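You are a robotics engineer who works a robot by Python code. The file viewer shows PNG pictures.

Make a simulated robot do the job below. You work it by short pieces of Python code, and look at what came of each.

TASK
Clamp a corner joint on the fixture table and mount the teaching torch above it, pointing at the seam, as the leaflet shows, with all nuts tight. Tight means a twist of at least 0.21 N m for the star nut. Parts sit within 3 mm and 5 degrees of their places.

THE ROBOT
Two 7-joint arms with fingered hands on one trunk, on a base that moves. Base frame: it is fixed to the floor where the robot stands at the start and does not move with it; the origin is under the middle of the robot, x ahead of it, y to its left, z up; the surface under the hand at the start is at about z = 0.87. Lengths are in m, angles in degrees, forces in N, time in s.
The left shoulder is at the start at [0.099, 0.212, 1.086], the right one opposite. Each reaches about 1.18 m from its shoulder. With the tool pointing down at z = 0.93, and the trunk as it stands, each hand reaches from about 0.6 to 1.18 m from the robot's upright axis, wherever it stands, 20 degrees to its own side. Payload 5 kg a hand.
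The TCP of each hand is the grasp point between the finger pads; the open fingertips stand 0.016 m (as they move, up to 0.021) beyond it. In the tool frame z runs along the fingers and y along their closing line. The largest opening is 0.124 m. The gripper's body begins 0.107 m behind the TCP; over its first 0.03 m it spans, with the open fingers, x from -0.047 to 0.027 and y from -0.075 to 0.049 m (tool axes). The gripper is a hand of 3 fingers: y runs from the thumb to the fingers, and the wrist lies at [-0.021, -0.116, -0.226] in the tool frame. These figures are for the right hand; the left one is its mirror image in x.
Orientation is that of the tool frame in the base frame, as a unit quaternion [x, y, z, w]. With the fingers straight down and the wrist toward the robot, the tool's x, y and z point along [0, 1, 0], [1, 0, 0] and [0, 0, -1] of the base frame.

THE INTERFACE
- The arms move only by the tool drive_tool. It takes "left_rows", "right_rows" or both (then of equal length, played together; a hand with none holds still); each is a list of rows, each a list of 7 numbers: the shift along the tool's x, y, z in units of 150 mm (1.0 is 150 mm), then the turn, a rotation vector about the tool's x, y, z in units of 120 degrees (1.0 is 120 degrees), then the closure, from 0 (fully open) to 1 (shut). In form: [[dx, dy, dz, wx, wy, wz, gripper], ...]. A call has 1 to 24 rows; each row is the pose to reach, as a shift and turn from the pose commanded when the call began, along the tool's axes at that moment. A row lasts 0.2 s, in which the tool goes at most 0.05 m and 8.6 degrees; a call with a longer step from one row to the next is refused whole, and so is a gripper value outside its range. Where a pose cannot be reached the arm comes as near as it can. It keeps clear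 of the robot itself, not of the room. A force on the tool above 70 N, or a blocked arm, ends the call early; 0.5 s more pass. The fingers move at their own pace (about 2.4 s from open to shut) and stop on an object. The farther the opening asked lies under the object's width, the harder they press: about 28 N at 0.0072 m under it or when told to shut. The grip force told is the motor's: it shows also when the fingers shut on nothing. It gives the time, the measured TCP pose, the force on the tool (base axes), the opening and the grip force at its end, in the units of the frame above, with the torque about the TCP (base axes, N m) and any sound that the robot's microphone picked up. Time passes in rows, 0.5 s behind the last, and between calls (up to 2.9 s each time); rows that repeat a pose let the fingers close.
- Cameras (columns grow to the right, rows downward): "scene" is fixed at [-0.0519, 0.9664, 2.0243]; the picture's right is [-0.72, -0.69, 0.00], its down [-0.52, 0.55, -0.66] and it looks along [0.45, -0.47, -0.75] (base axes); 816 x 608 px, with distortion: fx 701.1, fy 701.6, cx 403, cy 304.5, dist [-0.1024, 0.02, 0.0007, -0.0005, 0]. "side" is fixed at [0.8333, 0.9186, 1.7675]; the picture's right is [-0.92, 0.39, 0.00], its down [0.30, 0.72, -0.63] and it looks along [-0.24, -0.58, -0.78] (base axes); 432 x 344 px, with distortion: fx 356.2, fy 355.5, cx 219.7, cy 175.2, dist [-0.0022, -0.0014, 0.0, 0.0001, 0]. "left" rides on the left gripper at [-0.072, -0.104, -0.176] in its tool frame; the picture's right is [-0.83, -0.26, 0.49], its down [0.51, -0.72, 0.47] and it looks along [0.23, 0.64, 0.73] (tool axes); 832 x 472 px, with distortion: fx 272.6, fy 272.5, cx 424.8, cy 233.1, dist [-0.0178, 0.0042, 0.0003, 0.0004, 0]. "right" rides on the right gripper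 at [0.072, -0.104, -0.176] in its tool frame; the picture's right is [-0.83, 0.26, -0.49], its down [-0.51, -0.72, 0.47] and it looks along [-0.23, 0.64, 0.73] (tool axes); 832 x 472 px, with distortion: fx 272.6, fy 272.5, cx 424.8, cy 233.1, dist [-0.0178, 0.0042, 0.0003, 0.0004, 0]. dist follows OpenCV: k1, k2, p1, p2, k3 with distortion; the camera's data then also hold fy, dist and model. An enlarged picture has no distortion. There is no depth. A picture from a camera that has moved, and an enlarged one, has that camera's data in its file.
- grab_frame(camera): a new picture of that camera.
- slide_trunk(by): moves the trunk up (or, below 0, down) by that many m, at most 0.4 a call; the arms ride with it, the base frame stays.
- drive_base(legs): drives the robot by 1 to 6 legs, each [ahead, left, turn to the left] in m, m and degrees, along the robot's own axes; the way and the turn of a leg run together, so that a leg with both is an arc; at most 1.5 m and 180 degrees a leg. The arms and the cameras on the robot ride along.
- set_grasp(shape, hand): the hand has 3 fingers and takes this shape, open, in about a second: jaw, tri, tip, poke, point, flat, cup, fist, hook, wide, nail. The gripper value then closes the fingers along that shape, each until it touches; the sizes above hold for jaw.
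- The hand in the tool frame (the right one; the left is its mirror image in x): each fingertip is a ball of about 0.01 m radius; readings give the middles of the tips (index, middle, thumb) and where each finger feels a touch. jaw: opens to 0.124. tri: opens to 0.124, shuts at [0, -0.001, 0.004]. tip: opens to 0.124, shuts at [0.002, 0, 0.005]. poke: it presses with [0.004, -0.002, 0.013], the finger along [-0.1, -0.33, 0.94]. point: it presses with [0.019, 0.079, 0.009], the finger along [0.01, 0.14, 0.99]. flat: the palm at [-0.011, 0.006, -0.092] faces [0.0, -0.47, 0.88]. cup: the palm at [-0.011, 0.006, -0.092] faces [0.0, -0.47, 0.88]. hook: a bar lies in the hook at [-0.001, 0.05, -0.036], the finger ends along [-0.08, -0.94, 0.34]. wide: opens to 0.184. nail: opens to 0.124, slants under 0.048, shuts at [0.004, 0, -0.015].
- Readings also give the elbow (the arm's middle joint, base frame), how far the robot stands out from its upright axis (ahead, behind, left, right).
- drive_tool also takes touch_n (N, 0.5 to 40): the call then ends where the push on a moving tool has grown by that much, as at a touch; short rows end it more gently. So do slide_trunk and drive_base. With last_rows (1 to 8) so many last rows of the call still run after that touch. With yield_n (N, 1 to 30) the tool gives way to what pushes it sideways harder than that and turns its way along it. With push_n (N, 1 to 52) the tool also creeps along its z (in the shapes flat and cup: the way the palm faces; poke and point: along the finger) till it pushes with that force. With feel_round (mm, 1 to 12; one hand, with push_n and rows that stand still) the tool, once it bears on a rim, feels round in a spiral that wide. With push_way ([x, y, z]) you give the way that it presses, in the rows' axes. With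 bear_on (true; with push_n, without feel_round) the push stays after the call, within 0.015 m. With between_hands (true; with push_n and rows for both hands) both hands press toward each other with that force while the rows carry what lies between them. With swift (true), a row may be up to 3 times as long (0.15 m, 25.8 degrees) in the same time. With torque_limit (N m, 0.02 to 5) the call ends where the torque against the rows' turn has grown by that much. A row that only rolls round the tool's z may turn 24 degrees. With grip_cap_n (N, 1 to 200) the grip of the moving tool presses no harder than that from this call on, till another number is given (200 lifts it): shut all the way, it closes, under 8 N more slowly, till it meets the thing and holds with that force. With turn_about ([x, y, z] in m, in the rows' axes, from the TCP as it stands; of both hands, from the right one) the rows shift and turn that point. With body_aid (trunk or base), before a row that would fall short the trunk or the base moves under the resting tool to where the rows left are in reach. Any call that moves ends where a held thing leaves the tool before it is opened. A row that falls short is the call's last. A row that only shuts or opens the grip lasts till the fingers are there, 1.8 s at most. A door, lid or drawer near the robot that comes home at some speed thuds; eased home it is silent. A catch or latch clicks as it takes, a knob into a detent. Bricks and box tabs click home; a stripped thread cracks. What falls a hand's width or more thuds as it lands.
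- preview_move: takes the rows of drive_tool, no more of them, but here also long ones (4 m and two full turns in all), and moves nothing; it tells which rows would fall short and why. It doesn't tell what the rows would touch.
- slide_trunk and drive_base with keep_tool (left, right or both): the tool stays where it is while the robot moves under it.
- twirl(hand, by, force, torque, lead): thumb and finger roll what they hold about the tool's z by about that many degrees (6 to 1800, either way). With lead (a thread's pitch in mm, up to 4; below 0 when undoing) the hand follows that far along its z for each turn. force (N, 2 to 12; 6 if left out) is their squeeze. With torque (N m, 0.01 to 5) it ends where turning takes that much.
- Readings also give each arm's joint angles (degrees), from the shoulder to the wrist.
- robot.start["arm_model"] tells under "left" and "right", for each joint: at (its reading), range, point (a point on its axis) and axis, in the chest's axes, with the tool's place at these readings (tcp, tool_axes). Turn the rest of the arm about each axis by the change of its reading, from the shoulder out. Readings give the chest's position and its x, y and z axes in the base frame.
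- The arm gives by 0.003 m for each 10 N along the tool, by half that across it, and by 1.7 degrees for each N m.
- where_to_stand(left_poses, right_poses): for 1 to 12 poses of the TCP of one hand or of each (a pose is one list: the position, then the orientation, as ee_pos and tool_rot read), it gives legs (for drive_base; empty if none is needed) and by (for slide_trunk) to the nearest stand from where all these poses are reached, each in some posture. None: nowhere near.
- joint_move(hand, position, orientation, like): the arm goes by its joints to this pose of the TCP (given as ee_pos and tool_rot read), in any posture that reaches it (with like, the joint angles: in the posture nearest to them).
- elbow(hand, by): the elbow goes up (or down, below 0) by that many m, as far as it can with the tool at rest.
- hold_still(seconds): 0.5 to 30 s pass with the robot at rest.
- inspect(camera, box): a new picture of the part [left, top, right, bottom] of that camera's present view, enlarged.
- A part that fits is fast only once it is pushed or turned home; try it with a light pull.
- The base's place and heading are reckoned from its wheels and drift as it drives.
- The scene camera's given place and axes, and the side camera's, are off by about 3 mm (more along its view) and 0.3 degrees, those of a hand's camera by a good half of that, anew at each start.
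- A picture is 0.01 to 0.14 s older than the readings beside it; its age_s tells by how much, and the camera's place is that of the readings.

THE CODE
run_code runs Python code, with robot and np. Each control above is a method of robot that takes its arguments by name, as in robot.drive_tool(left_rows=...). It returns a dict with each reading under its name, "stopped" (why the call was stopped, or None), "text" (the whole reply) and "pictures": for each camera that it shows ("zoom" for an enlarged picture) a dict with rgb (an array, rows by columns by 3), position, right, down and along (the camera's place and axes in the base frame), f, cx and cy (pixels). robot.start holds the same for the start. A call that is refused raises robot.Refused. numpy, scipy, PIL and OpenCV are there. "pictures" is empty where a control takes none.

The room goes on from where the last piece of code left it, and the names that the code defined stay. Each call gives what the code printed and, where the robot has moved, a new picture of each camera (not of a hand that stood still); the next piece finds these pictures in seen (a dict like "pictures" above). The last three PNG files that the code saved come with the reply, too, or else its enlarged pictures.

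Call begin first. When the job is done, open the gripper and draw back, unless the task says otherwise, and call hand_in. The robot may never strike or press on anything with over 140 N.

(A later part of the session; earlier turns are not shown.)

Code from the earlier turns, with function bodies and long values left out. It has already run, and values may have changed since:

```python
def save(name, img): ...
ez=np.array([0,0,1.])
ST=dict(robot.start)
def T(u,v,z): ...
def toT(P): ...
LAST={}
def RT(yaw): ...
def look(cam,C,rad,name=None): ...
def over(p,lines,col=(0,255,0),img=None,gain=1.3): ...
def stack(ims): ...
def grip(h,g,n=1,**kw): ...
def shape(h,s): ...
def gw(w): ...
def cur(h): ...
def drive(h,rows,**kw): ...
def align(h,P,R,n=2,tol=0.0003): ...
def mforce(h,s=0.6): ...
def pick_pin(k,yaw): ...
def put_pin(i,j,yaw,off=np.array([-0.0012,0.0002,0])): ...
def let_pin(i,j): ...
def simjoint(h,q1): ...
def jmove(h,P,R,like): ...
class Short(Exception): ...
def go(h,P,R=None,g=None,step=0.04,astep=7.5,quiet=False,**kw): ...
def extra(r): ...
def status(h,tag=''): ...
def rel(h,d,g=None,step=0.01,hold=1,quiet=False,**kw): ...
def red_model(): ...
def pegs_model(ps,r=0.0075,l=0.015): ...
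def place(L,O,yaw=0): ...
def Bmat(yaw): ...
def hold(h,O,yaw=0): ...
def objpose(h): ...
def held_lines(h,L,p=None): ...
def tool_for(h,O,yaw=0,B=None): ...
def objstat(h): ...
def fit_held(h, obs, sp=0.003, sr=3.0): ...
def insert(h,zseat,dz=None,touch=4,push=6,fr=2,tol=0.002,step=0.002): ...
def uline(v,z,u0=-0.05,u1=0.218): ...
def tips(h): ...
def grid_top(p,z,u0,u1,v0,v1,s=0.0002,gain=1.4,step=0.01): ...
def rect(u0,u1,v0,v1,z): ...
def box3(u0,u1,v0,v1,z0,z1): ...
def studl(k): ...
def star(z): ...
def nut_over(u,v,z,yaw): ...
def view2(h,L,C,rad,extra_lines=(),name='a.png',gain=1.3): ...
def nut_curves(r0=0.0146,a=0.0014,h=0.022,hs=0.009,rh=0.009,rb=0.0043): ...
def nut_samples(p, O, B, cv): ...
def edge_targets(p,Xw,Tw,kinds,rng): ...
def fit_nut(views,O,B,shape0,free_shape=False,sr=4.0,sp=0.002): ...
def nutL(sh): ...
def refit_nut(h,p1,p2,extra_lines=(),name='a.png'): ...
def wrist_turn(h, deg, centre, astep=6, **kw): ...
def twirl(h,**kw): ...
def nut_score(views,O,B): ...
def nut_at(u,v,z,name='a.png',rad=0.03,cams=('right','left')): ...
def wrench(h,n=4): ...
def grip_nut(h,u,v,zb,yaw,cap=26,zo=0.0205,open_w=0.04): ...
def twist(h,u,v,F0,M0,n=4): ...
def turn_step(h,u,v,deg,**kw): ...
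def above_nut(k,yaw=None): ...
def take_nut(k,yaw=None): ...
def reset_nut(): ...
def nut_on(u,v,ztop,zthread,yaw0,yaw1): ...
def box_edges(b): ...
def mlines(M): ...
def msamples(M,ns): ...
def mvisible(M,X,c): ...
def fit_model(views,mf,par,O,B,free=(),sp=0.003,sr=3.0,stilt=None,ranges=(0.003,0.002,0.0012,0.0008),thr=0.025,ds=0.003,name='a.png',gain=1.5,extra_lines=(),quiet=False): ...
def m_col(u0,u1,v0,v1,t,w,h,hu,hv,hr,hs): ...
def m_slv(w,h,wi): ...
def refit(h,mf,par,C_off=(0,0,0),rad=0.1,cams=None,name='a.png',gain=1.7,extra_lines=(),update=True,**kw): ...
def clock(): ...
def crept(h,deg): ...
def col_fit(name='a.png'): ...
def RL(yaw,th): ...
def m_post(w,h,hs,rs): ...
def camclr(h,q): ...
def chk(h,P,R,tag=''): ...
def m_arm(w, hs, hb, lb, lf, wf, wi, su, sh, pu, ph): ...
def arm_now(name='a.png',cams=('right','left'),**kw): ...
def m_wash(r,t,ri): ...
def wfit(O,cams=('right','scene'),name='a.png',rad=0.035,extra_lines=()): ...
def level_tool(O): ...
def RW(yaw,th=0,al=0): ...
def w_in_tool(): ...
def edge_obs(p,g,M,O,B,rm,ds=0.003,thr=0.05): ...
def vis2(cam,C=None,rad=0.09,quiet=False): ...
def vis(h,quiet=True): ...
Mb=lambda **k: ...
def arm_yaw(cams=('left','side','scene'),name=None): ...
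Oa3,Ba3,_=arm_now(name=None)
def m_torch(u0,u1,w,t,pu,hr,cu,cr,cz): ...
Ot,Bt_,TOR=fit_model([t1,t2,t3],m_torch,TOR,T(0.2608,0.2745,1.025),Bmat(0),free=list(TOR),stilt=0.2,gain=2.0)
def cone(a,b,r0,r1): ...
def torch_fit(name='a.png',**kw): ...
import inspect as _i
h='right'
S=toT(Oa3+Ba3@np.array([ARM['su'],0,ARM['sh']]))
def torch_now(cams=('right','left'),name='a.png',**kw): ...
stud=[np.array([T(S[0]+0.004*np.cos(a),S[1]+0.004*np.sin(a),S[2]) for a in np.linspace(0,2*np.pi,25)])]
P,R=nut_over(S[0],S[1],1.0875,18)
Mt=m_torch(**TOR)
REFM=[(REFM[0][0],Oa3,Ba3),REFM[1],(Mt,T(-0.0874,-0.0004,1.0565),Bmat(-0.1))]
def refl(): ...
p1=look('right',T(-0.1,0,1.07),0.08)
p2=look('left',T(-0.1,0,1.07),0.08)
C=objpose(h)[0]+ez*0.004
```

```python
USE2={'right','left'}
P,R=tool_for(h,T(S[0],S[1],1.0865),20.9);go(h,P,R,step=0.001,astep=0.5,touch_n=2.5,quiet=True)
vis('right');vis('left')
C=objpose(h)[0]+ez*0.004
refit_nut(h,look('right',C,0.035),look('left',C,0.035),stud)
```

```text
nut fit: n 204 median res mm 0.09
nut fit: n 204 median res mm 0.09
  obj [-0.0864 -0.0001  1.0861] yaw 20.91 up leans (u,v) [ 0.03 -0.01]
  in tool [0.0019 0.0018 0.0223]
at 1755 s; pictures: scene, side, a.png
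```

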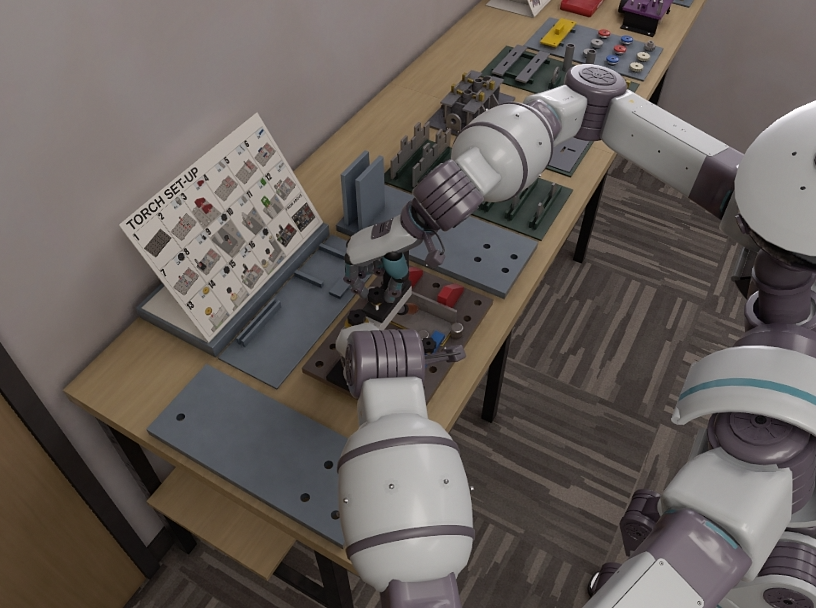

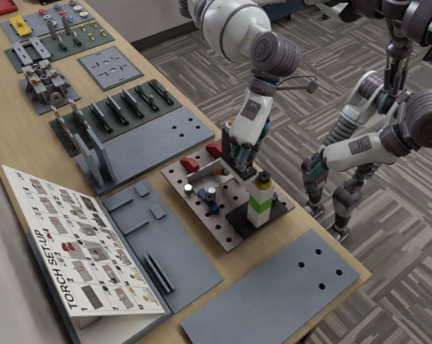

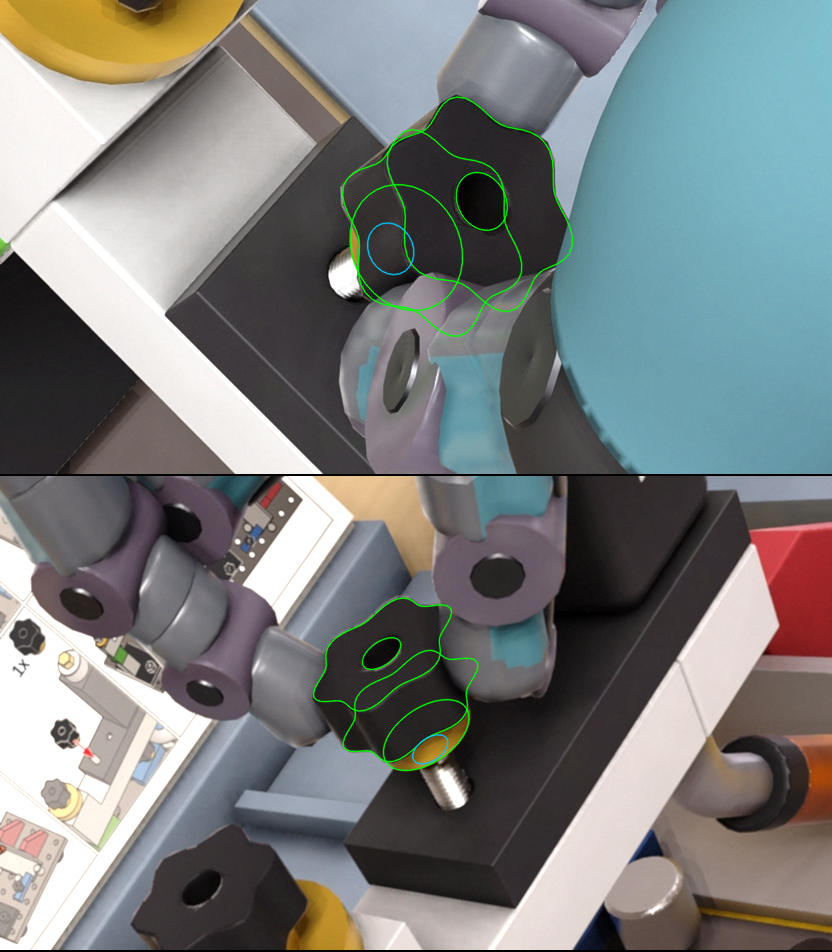

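```python
def nutd():
    vis('right');vis('left');C=objpose(h)[0]+ez*0.004
    refit_nut(h,look('right',C,0.035),look('left',C,0.035),stud)
    return S-toT(objpose(h)[0])
d=S-toT(objpose(h)[0])
for k in range(3):
    rel(h,(d[0]*0.8,d[1]*0.8,0),quiet=True);d=nutd();print(np.round(d*1000,1))
    if np.abs(d[:2]).max()<0.0005:break
if np.abs(d[:2]).max()<0.0007:
    r=rel(h,(0,0,-0.014),step=0.0008,touch_n=2.5);print(mforce(h));d=nutd()
```

```text
nut fit: n 203 median res mm 0.09
nut fit: n 203 median res mm 0.09
  obj [-0.0866 -0.0002  1.086 ] yaw 20.88 up leans (u,v) [ 0.02 -0.13]
  in tool [0.002  0.0017 0.0219]
[-1.  -0.5 -2.8]
nut fit: n 206 median res mm 0.11
nut fit: n 206 median res mm 0.10
  obj [-0.088  -0.0009  1.0858] yaw 20.88 up leans (u,v) [-0.01  0.34]
  in tool [0.0017 0.002  0.0229]
[ 0.3  0.1 -2.6]
 right T [-0.0854 -0.0001  1.0965] yaw 17.7 tilt [ 1.4 -0.5] F [ 1.8  0.3 -1.1] M [-0.02 -0.    0.02] w 0.0268 gf 11.9 STOP: stopped in row 18 (right hand): the force on the tool changed by as much as was asked; the comm
[ 1.3155  0.3669 -0.66  ]
nut fit: n 205 median res mm 0.10
nut fit: n 203 median res mm 0.09
  obj [-0.0878 -0.0004  1.0734] yaw 21.36 up leans (u,v) [ 1.33 -0.27]
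  in tool [0.0021 0.0016 0.0219]
at 1761 s; pictures: scene, right, side, a.png
```

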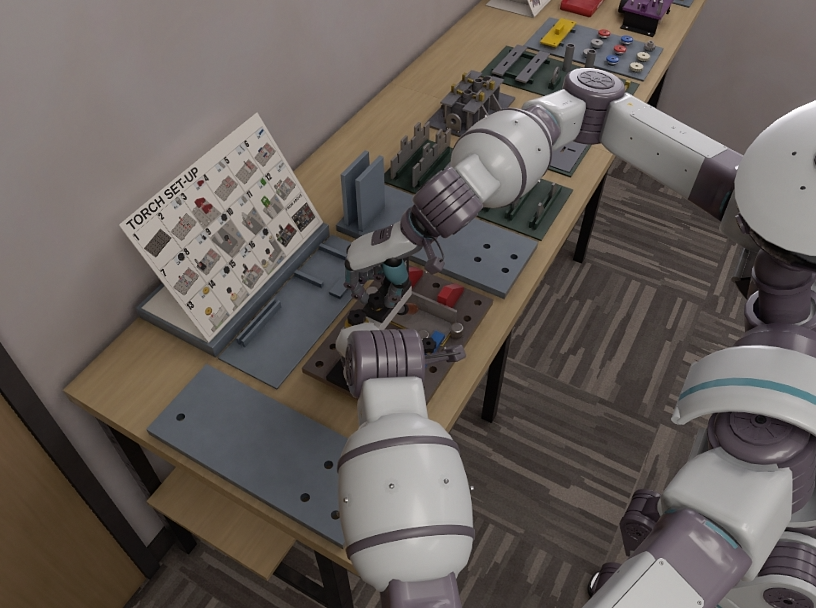

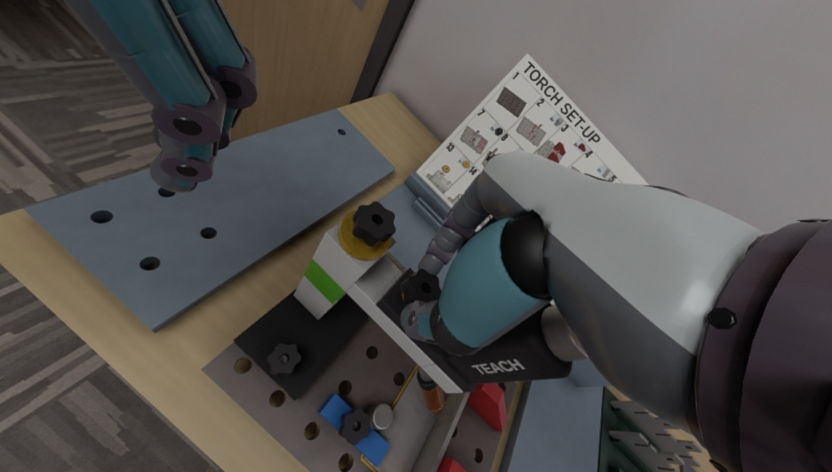

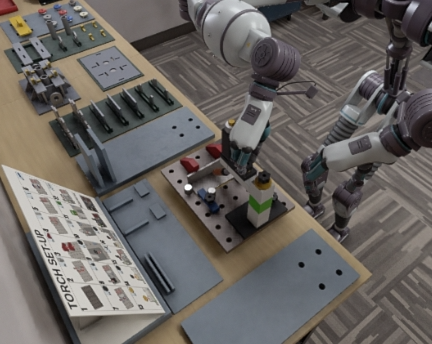

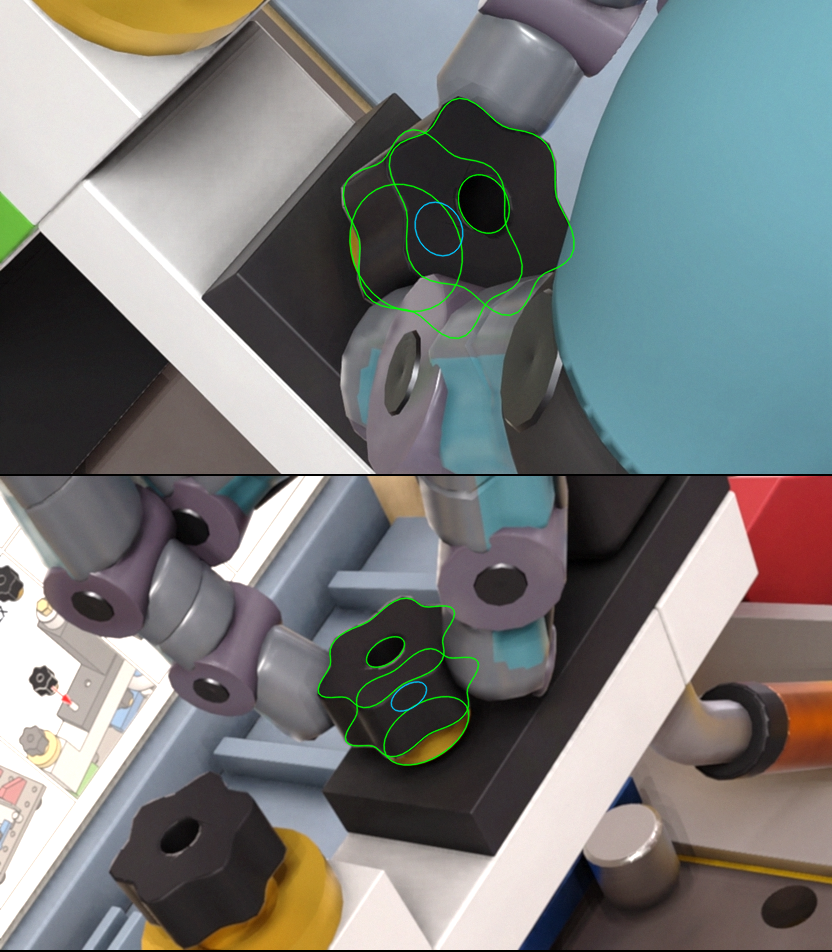

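```python
rel(h,(0.0003,0,-0.0008),quiet=True);print(mforce(h))
r=turn_step(h,S[0],S[1],24,astep=3,dz=-0.0002,torque_limit=0.15);status(h);print(mforce(h))
d=nutd()
p1=look('side',T(-0.05,0,1.17),0.12);p2=look('scene',T(-0.06,0,1.16),0.1)
save('b.png',stack([over(p1,[],gain=1.3),over(p2,[],gain=1.5)]))
```

```text
[ 1.3461 -0.0114 -0.08  ]
 right T [-0.0862 -0.0019  1.0944] yaw -6.1 tilt [ 1.3 -0.4] F [2.  0.1 0.9] M [ 0.04 -0.01  0.03] w 0.0275 gf 11.8 
[1.2401 0.3956 0.56  ]
nut fit: n 178 median res mm 0.09
nut fit: n 178 median res mm 0.09
  obj [-0.0879 -0.0007  1.0735] yaw -1.24 up leans (u,v) [ 1.35 -0.08]
  in tool [0.0027 0.0012 0.0204]
at 1764 s; pictures: scene, right, side, a.png, b.png
```

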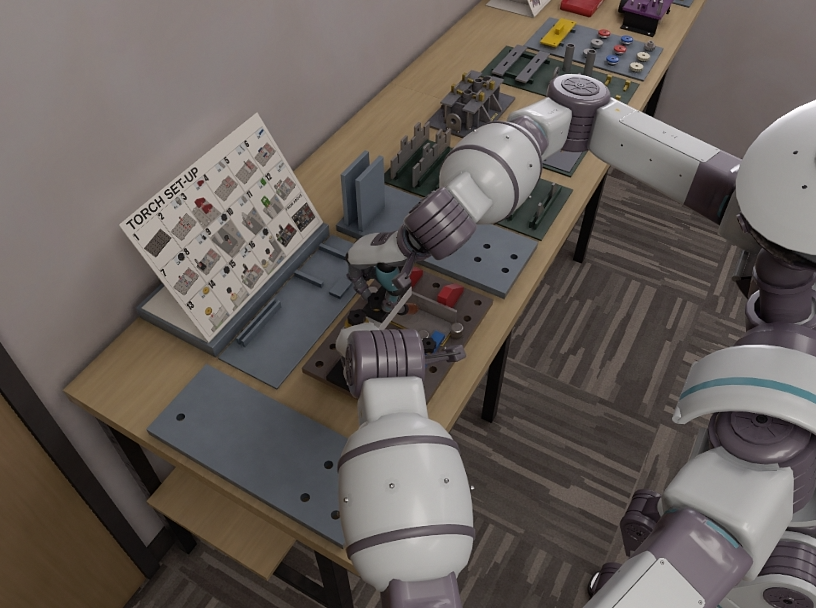

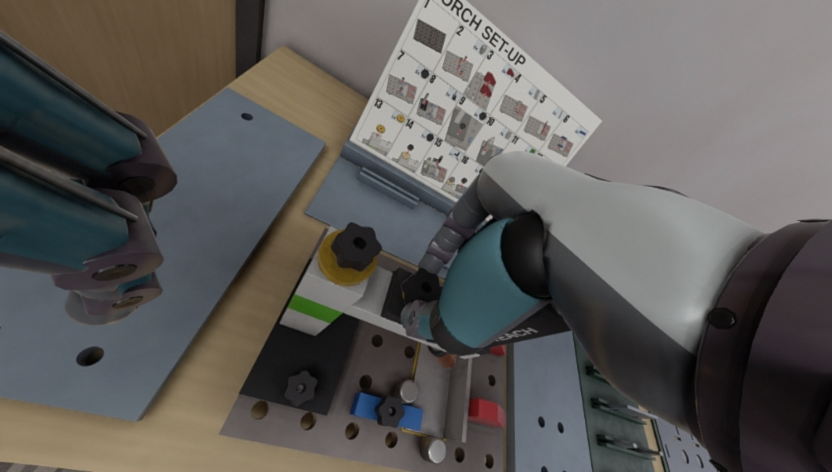

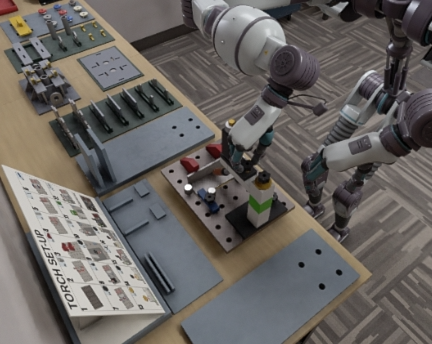

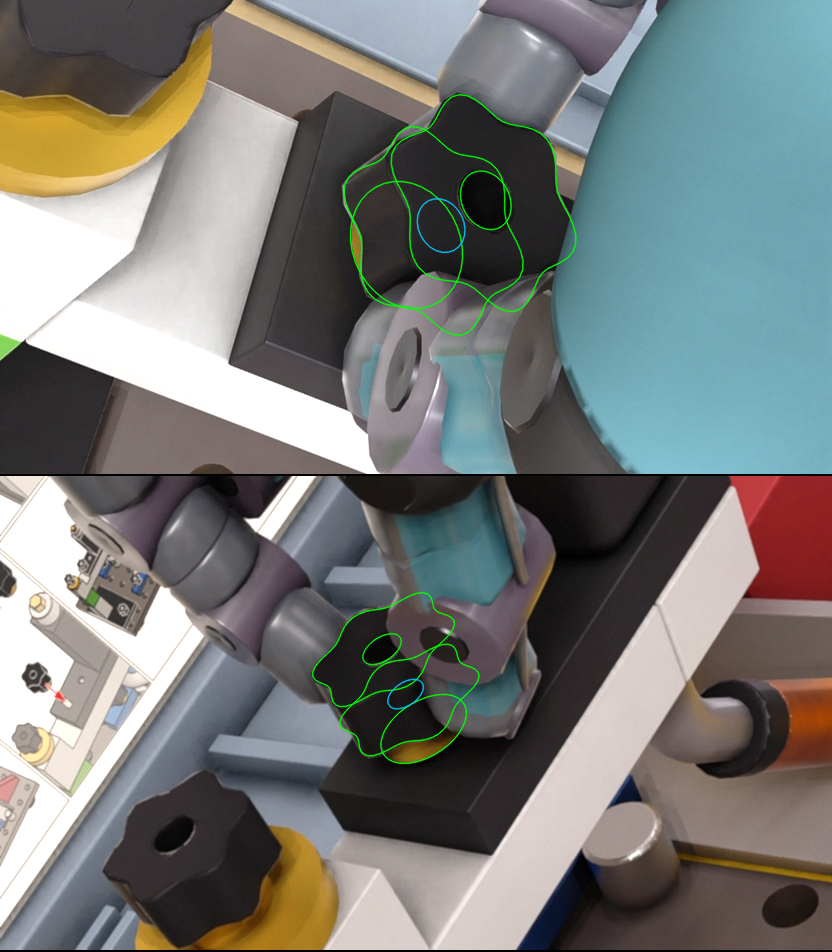

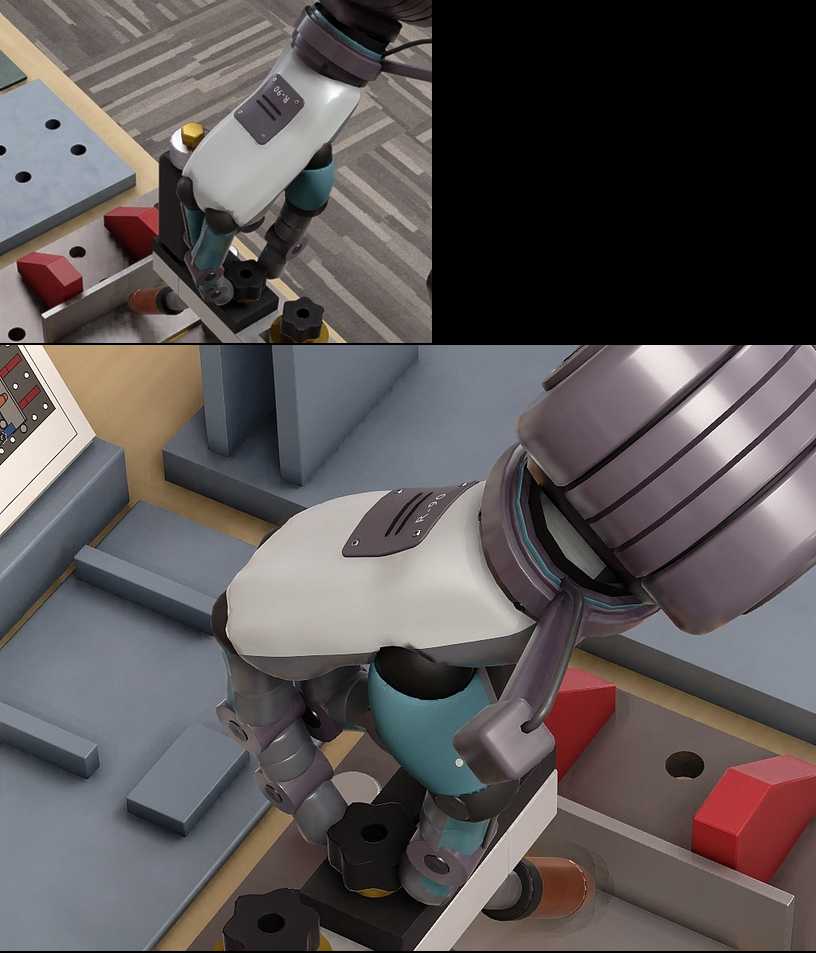

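```python
go('left',T(-0.31,-0.11,1.12),-35,step=0.01)
grip(h,gw(0.038),2)
R=RT(4);go(h,T(S[0],S[1],1.0735+0.020)-R@np.array([0.002,-0.0004,0]),R,step=0.001,astep=2,touch_n=3,quiet=True);vis('right')
go(h,T(S[0],S[1],1.0735+0.020)-R@np.array([0.002,-0.0004,0]),R,step=0.001,astep=2,touch_n=3);vis('right');status(h)
r=twirl(h,by=360,force=8,torque=0.1,lead=1.5)
print(nut_at(S[0],S[1],1.072))
```

```text
left T [-0.31   -0.11    1.1199] yaw -35.0 tilt [ 0.  -0.1] F [-1.  -0.1 -0.4] M [ 0.02  0.03 -0.01] w 0.0623 gf 0.0 
 right T [-0.0857 -0.0002  1.0935] yaw 4.0 tilt [-0. -0.] F [-0.6  0.  -0.5] M [0.01 0.01 0.01] w 0.0379 gf 0.0 
 right T [-0.0859 -0.0001  1.094 ] yaw 3.8 tilt [-0.1 -0. ] F [-0.6  0.  -0.5] M [0.01 0.01 0.01] w 0.0379 gf 0.0 
   >> left_mean force: [0.23, -0.13, 0.01] | right_mean force: [-0.24, -0.19, 0.08] | fingers rolled: 361.0 | strokes: 10
 right T [-0.0856 -0.0001  1.0914] yaw 3.8 tilt [-0.2 -0.6] F [ 0.   0.  -0.4] M [ 0.    0.   -0.04] w 0.0250 gf 0.0 
nut at [-0.0871 -0.0005  1.0713] yaw 51.2 lean [0.3 0.1] score 0.19
(array([-0.0871, -0.0005,  1.0713]), np.float64(51.17801393619635))
at 1793 s; pictures: scene, right, left, side, a.png
```

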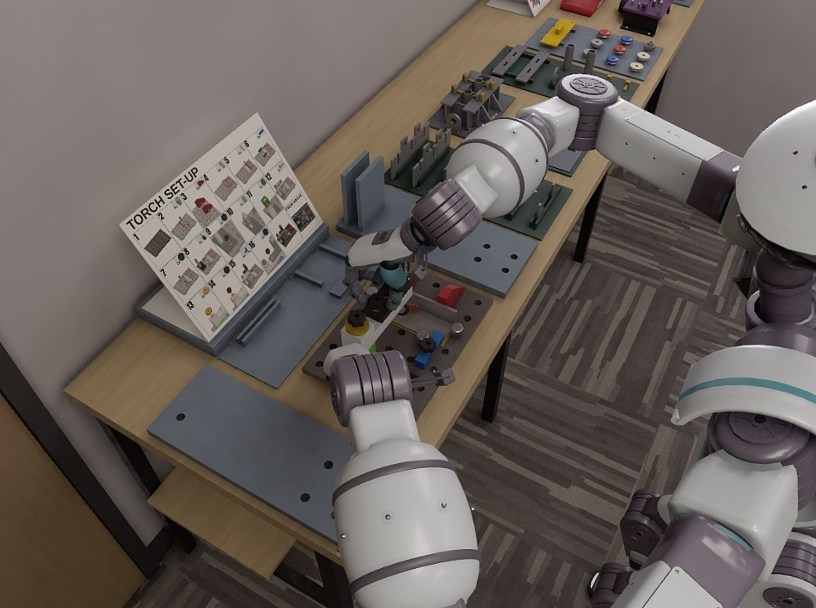

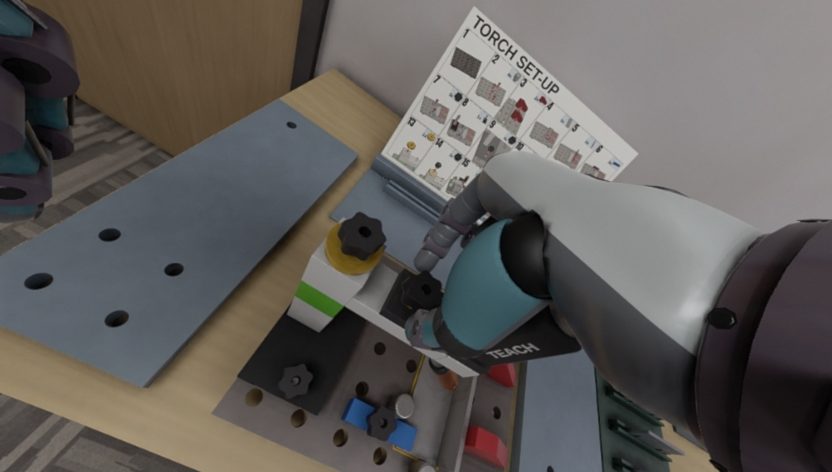

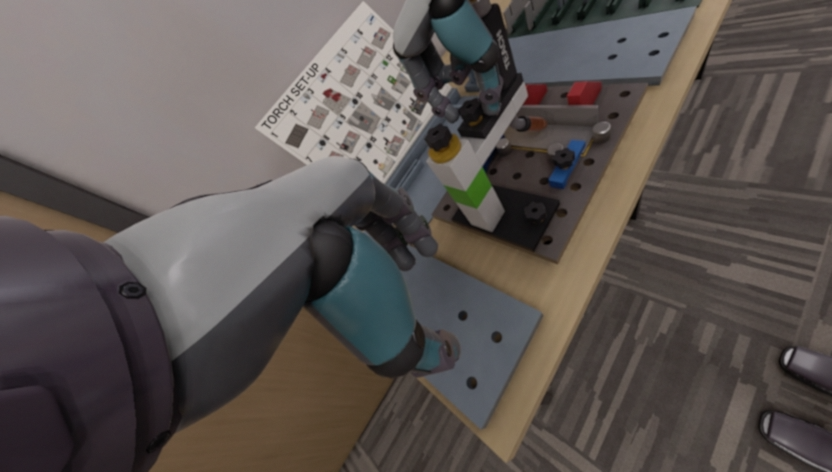

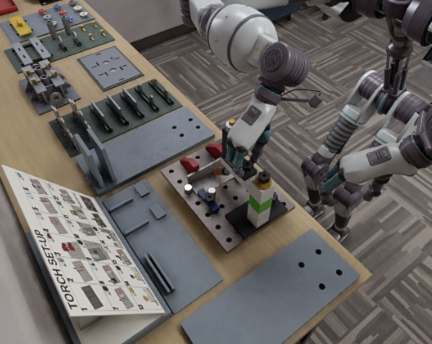

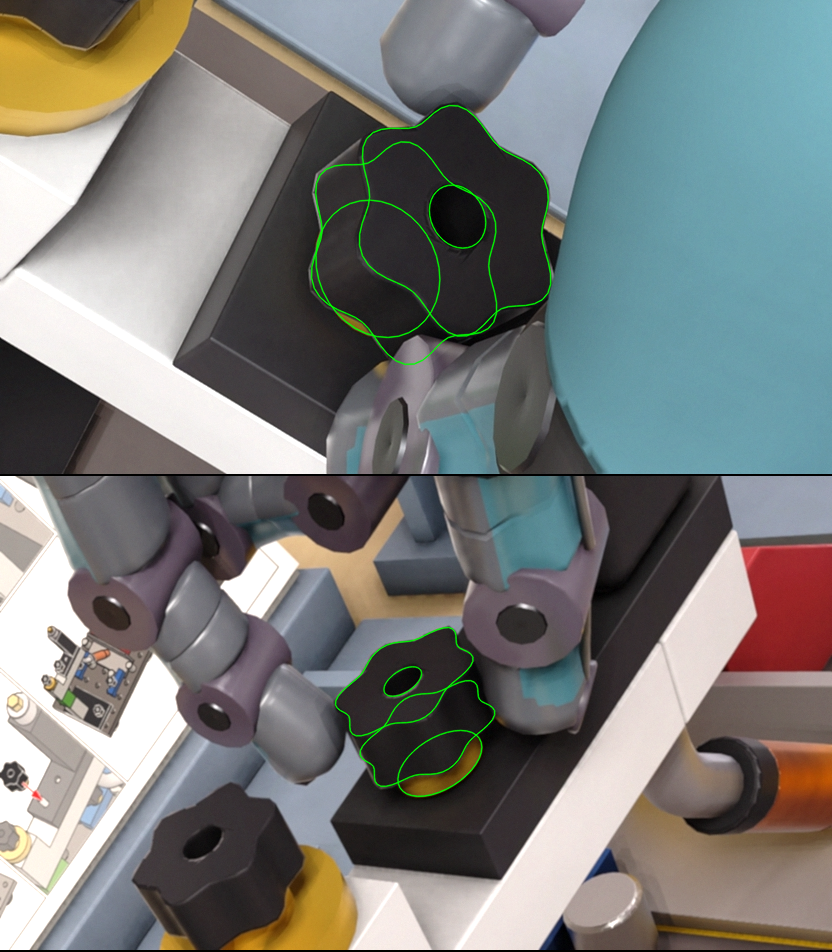

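```python
R=RT(4);go(h,T(S[0],S[1],1.0713+0.0205)-R@np.array([0.002,-0.0004,0]),R,step=0.001,astep=2,touch_n=3)
r=twirl(h,by=360,force=8,torque=0.1,lead=1.5)
print(nut_at(S[0],S[1],1.0703))
```

```text
right T [-0.0856 -0.0002  1.0918] yaw 4.0 tilt [ 0. -0.] F [ 0.7 -1.7  0.7] M [-0.03  0.04 -0.02] w 0.0298 gf 11.5 
   >> fingers rolled: 358.0 | strokes: 10 | stopped: the twist at the wrist rose to the torque asked for
 right T [-0.0853  0.0006  1.0896] yaw 3.8 tilt [ 0.  -0.4] F [-1.   0.5  0.4] M [-0.   -0.02  0.02] w 0.0320 gf 0.2 STOP: the twist at the wrist rose to the torque asked for
nut at [-0.0871 -0.0003  1.0694] yaw 53.2 lean [0.4 0. ] score 0.18
(array([-0.0871, -0.0003,  1.0694]), np.float64(53.22363216363524))
at 1814 s; pictures: scene, side, a.png
```

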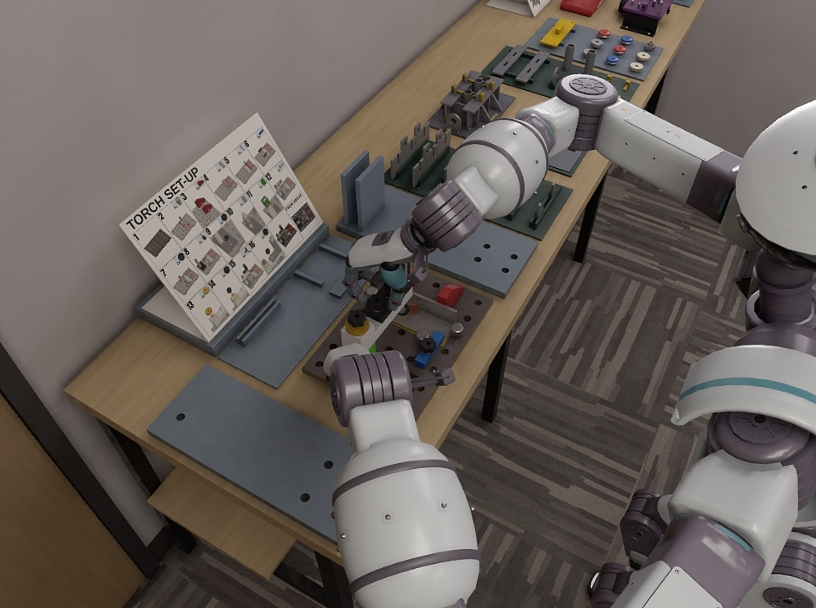

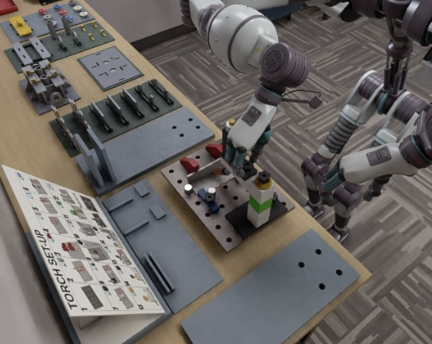

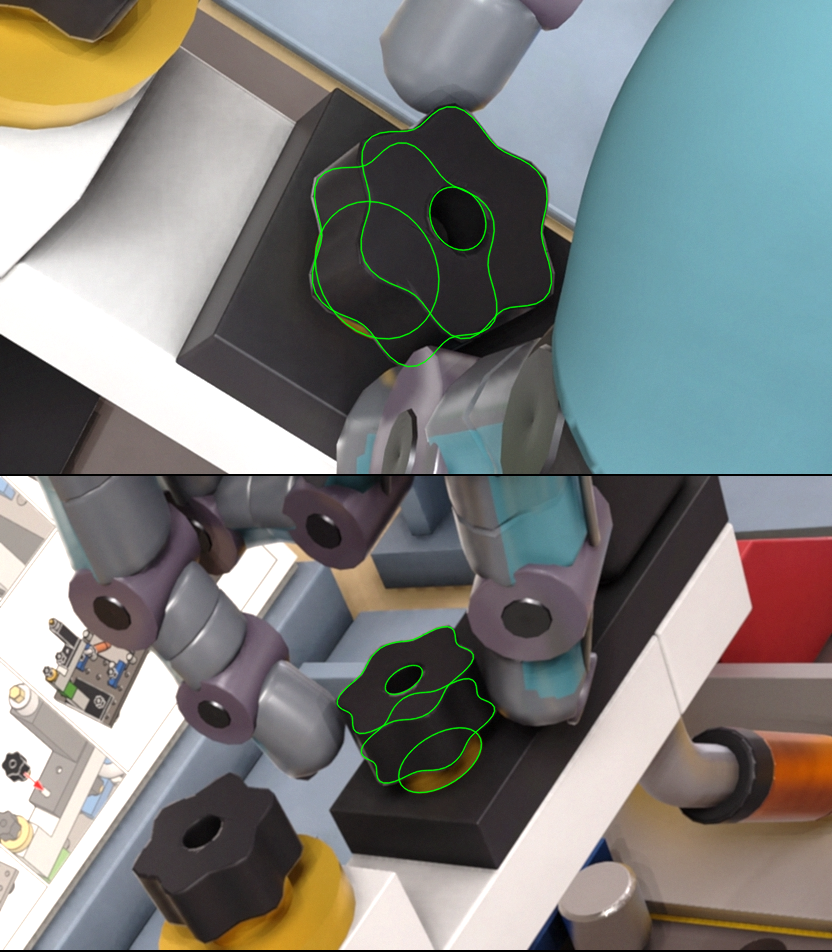

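```python
grip(h,gw(0.044),2)
rel(h,(0,0,0.07),step=0.005,touch_n=3)
shape('tri',h) if list(_i.signature(shape).parameters)[0]!='h' else shape(h,'tri')
grip(h,gw(0.04),2)
U,V=-0.0873,-0.0004
F0,M0=grip_nut(h,U,V,1.0697,23,zo=0.0215)
print(twist(h,U,V,F0,M0))
p1=look('side',T(-0.05,0,1.15),0.12);p2=look('left',T(-0.07,0,1.12),0.08)
save('b.png',stack([over(p1,[],gain=1.3),over(p2,[],gain=1.5)]))
```

```text
right T [-0.0853  0.0002  1.1607] yaw 4.4 tilt [0.3 0.1] F [-0.7  0.8  0.9] M [ 0.03  0.02 -0.03] w 0.0422 gf 0.1 
aligned right T [-0.0872 -0.0029  1.1201] yaw 23.0 tilt [0.2 0. ] F [ 0.5 -0.2  0. ] M [ 0.   -0.03  0.01] w 0.0387 gf 0.0 
[[0.0135, 0.0209, 0.0049], [-0.012, 0.0197, 0.0048], [0.0004, -0.0207, 0.0034]] [[0.0076, 0.0148, 0.0052], [-0.0083, 0.0139, 0.0054], [0.0002, -0.014, 0.0028]]
gripped F [ 0.6766 -0.9625  0.1233] M [0.027  0.0191 0.035 ]
 right T [-0.0872 -0.0029  1.0915] yaw 23.0 tilt [ 0.2 -0. ] F [ 0.1 -1.8  1. ] M [-0.    0.04  0.07] w 0.0198 gf 25.9 
(np.float64(0.09167589184882485), array([ 0.409 , -1.6819, -0.0958]))
at 1836 s; pictures: scene, right, side, b.png
```

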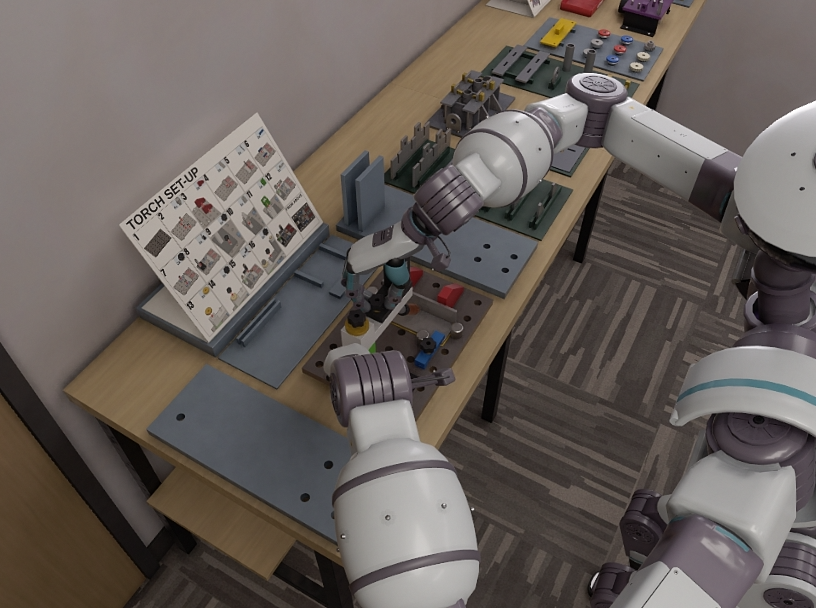

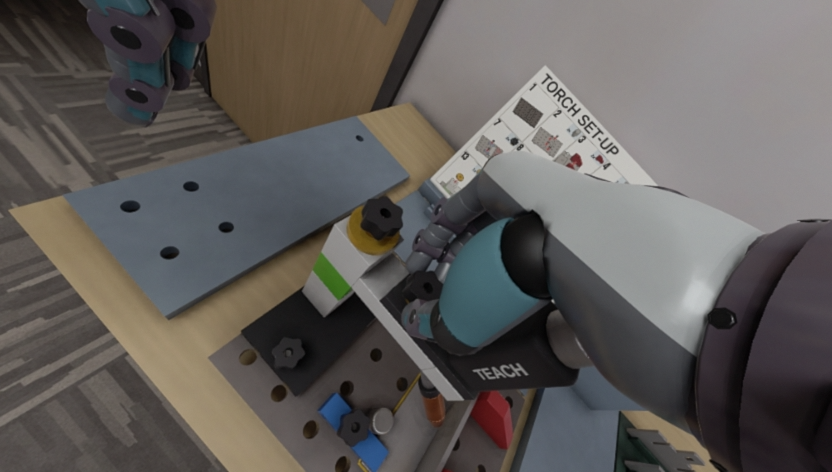

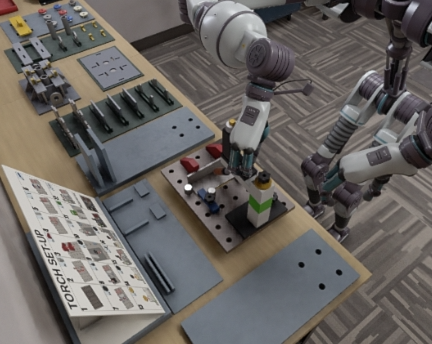

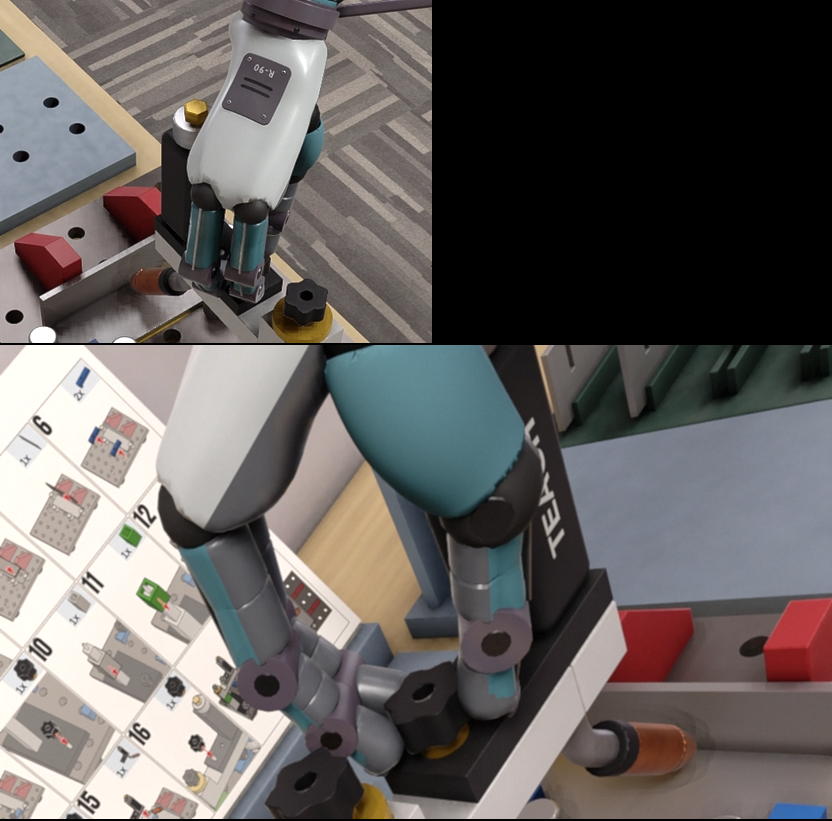

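```python
tot=0
for k in range(14):
    tq,F=twist(h,U,V,F0,M0)
    print(tot,round(tq,3),np.round(F,1),ST['right_grip_width'])
    if tq>=0.30 or tot>=40:break
    if np.linalg.norm(F)>2.0:rel(h,np.clip(F*np.array([0.00018,0.00018,0.0002]),-0.001,0.001),quiet=True)
    s=4 if tq<0.22 else 2
    turn_step(h,U,V,s,dz=-0.002*s/360);tot+=s
status(h);print(LAST['r'].get('right_touch'))
```

```text
0 0.054 [ 0.3 -1.8 -0.1] 0.0197
4 0.093 [-0.3 -0.4  0.4] 0.0186
8 0.085 [-0.6 -0.8  0.2] 0.0187
12 0.095 [ 0.6 -0.7  0.1] 0.0188
16 0.132 [ 2.5 -0.2 -0.1] 0.0189
20 0.149 [0.1 0.  0.4] 0.0189
24 0.132 [ 0.4 -0.7 -0. ] 0.0185
28 0.179 [ 0.2 -0.3  0.1] 0.0182
32 0.18 [ 2.5 -1.9  0.1] 0.0182
36 0.203 [ 0.7 -0.2 -0. ] 0.0182
40 0.228 [ 0.6 -0.8  0.1] 0.0186
 right T [-0.0881 -0.0028  1.091 ] yaw -17.1 tilt [ 0.1 -0.3] F [ 0.8 -0.5  1. ] M [0.05 0.04 0.26] w 0.0186 gf 25.6 
[[0.0088, 0.0149, 0.0047], [-0.0081, 0.014, 0.0046], [0.0018, -0.0138, 0.0047]]
at 1868 s; pictures: scene, right, side
```

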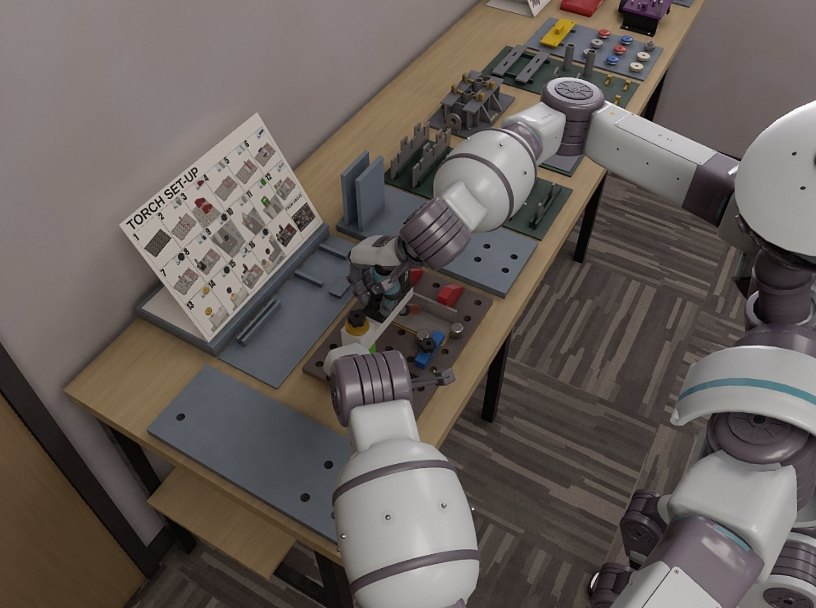

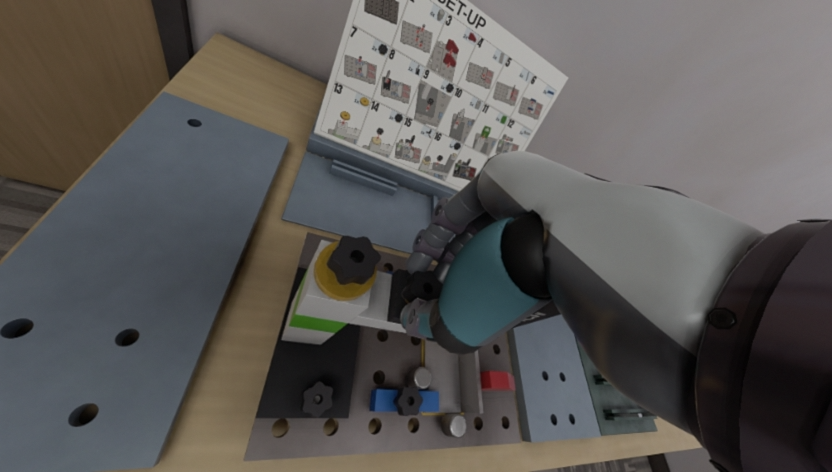

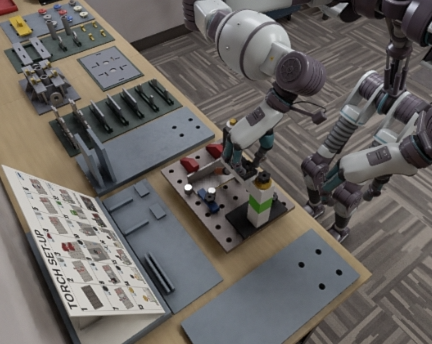

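```python
turn_step(h,U,V,-4);print(twist(h,U,V,F0,M0))
grip(h,gw(0.044),2)
rel(h,(0,0,0.035),step=0.004,touch_n=3,quiet=True)
go(h,T(U,V-0.002,1.13),10,step=0.005,astep=3,touch_n=3)
USE2=set()
N,lob=nut_at(U,V,1.0695,name='b.png')
O1,B1,_=torch_now()
```

```text
(np.float64(0.11233231880196226), array([ 2.5897, -0.4335,  0.1492]))
 right T [-0.0873 -0.0022  1.1301] yaw 9.9 tilt [-0.  -0.1] F [ 0.5  0.4 -0.4] M [0.03 0.02 0.  ] w 0.0439 gf 0.1 
nut at [-0.0876 -0.0018  1.0702] yaw 15.7 lean [0.7 0.4] score 0.15
fit [-0.0876 -0.0017  1.0567] yaw -1.68 lean [-0.08  0.68] n [122, 132] med mm 0.11 {}
at 1876 s; pictures: scene, right, side, b.png, a.png
```

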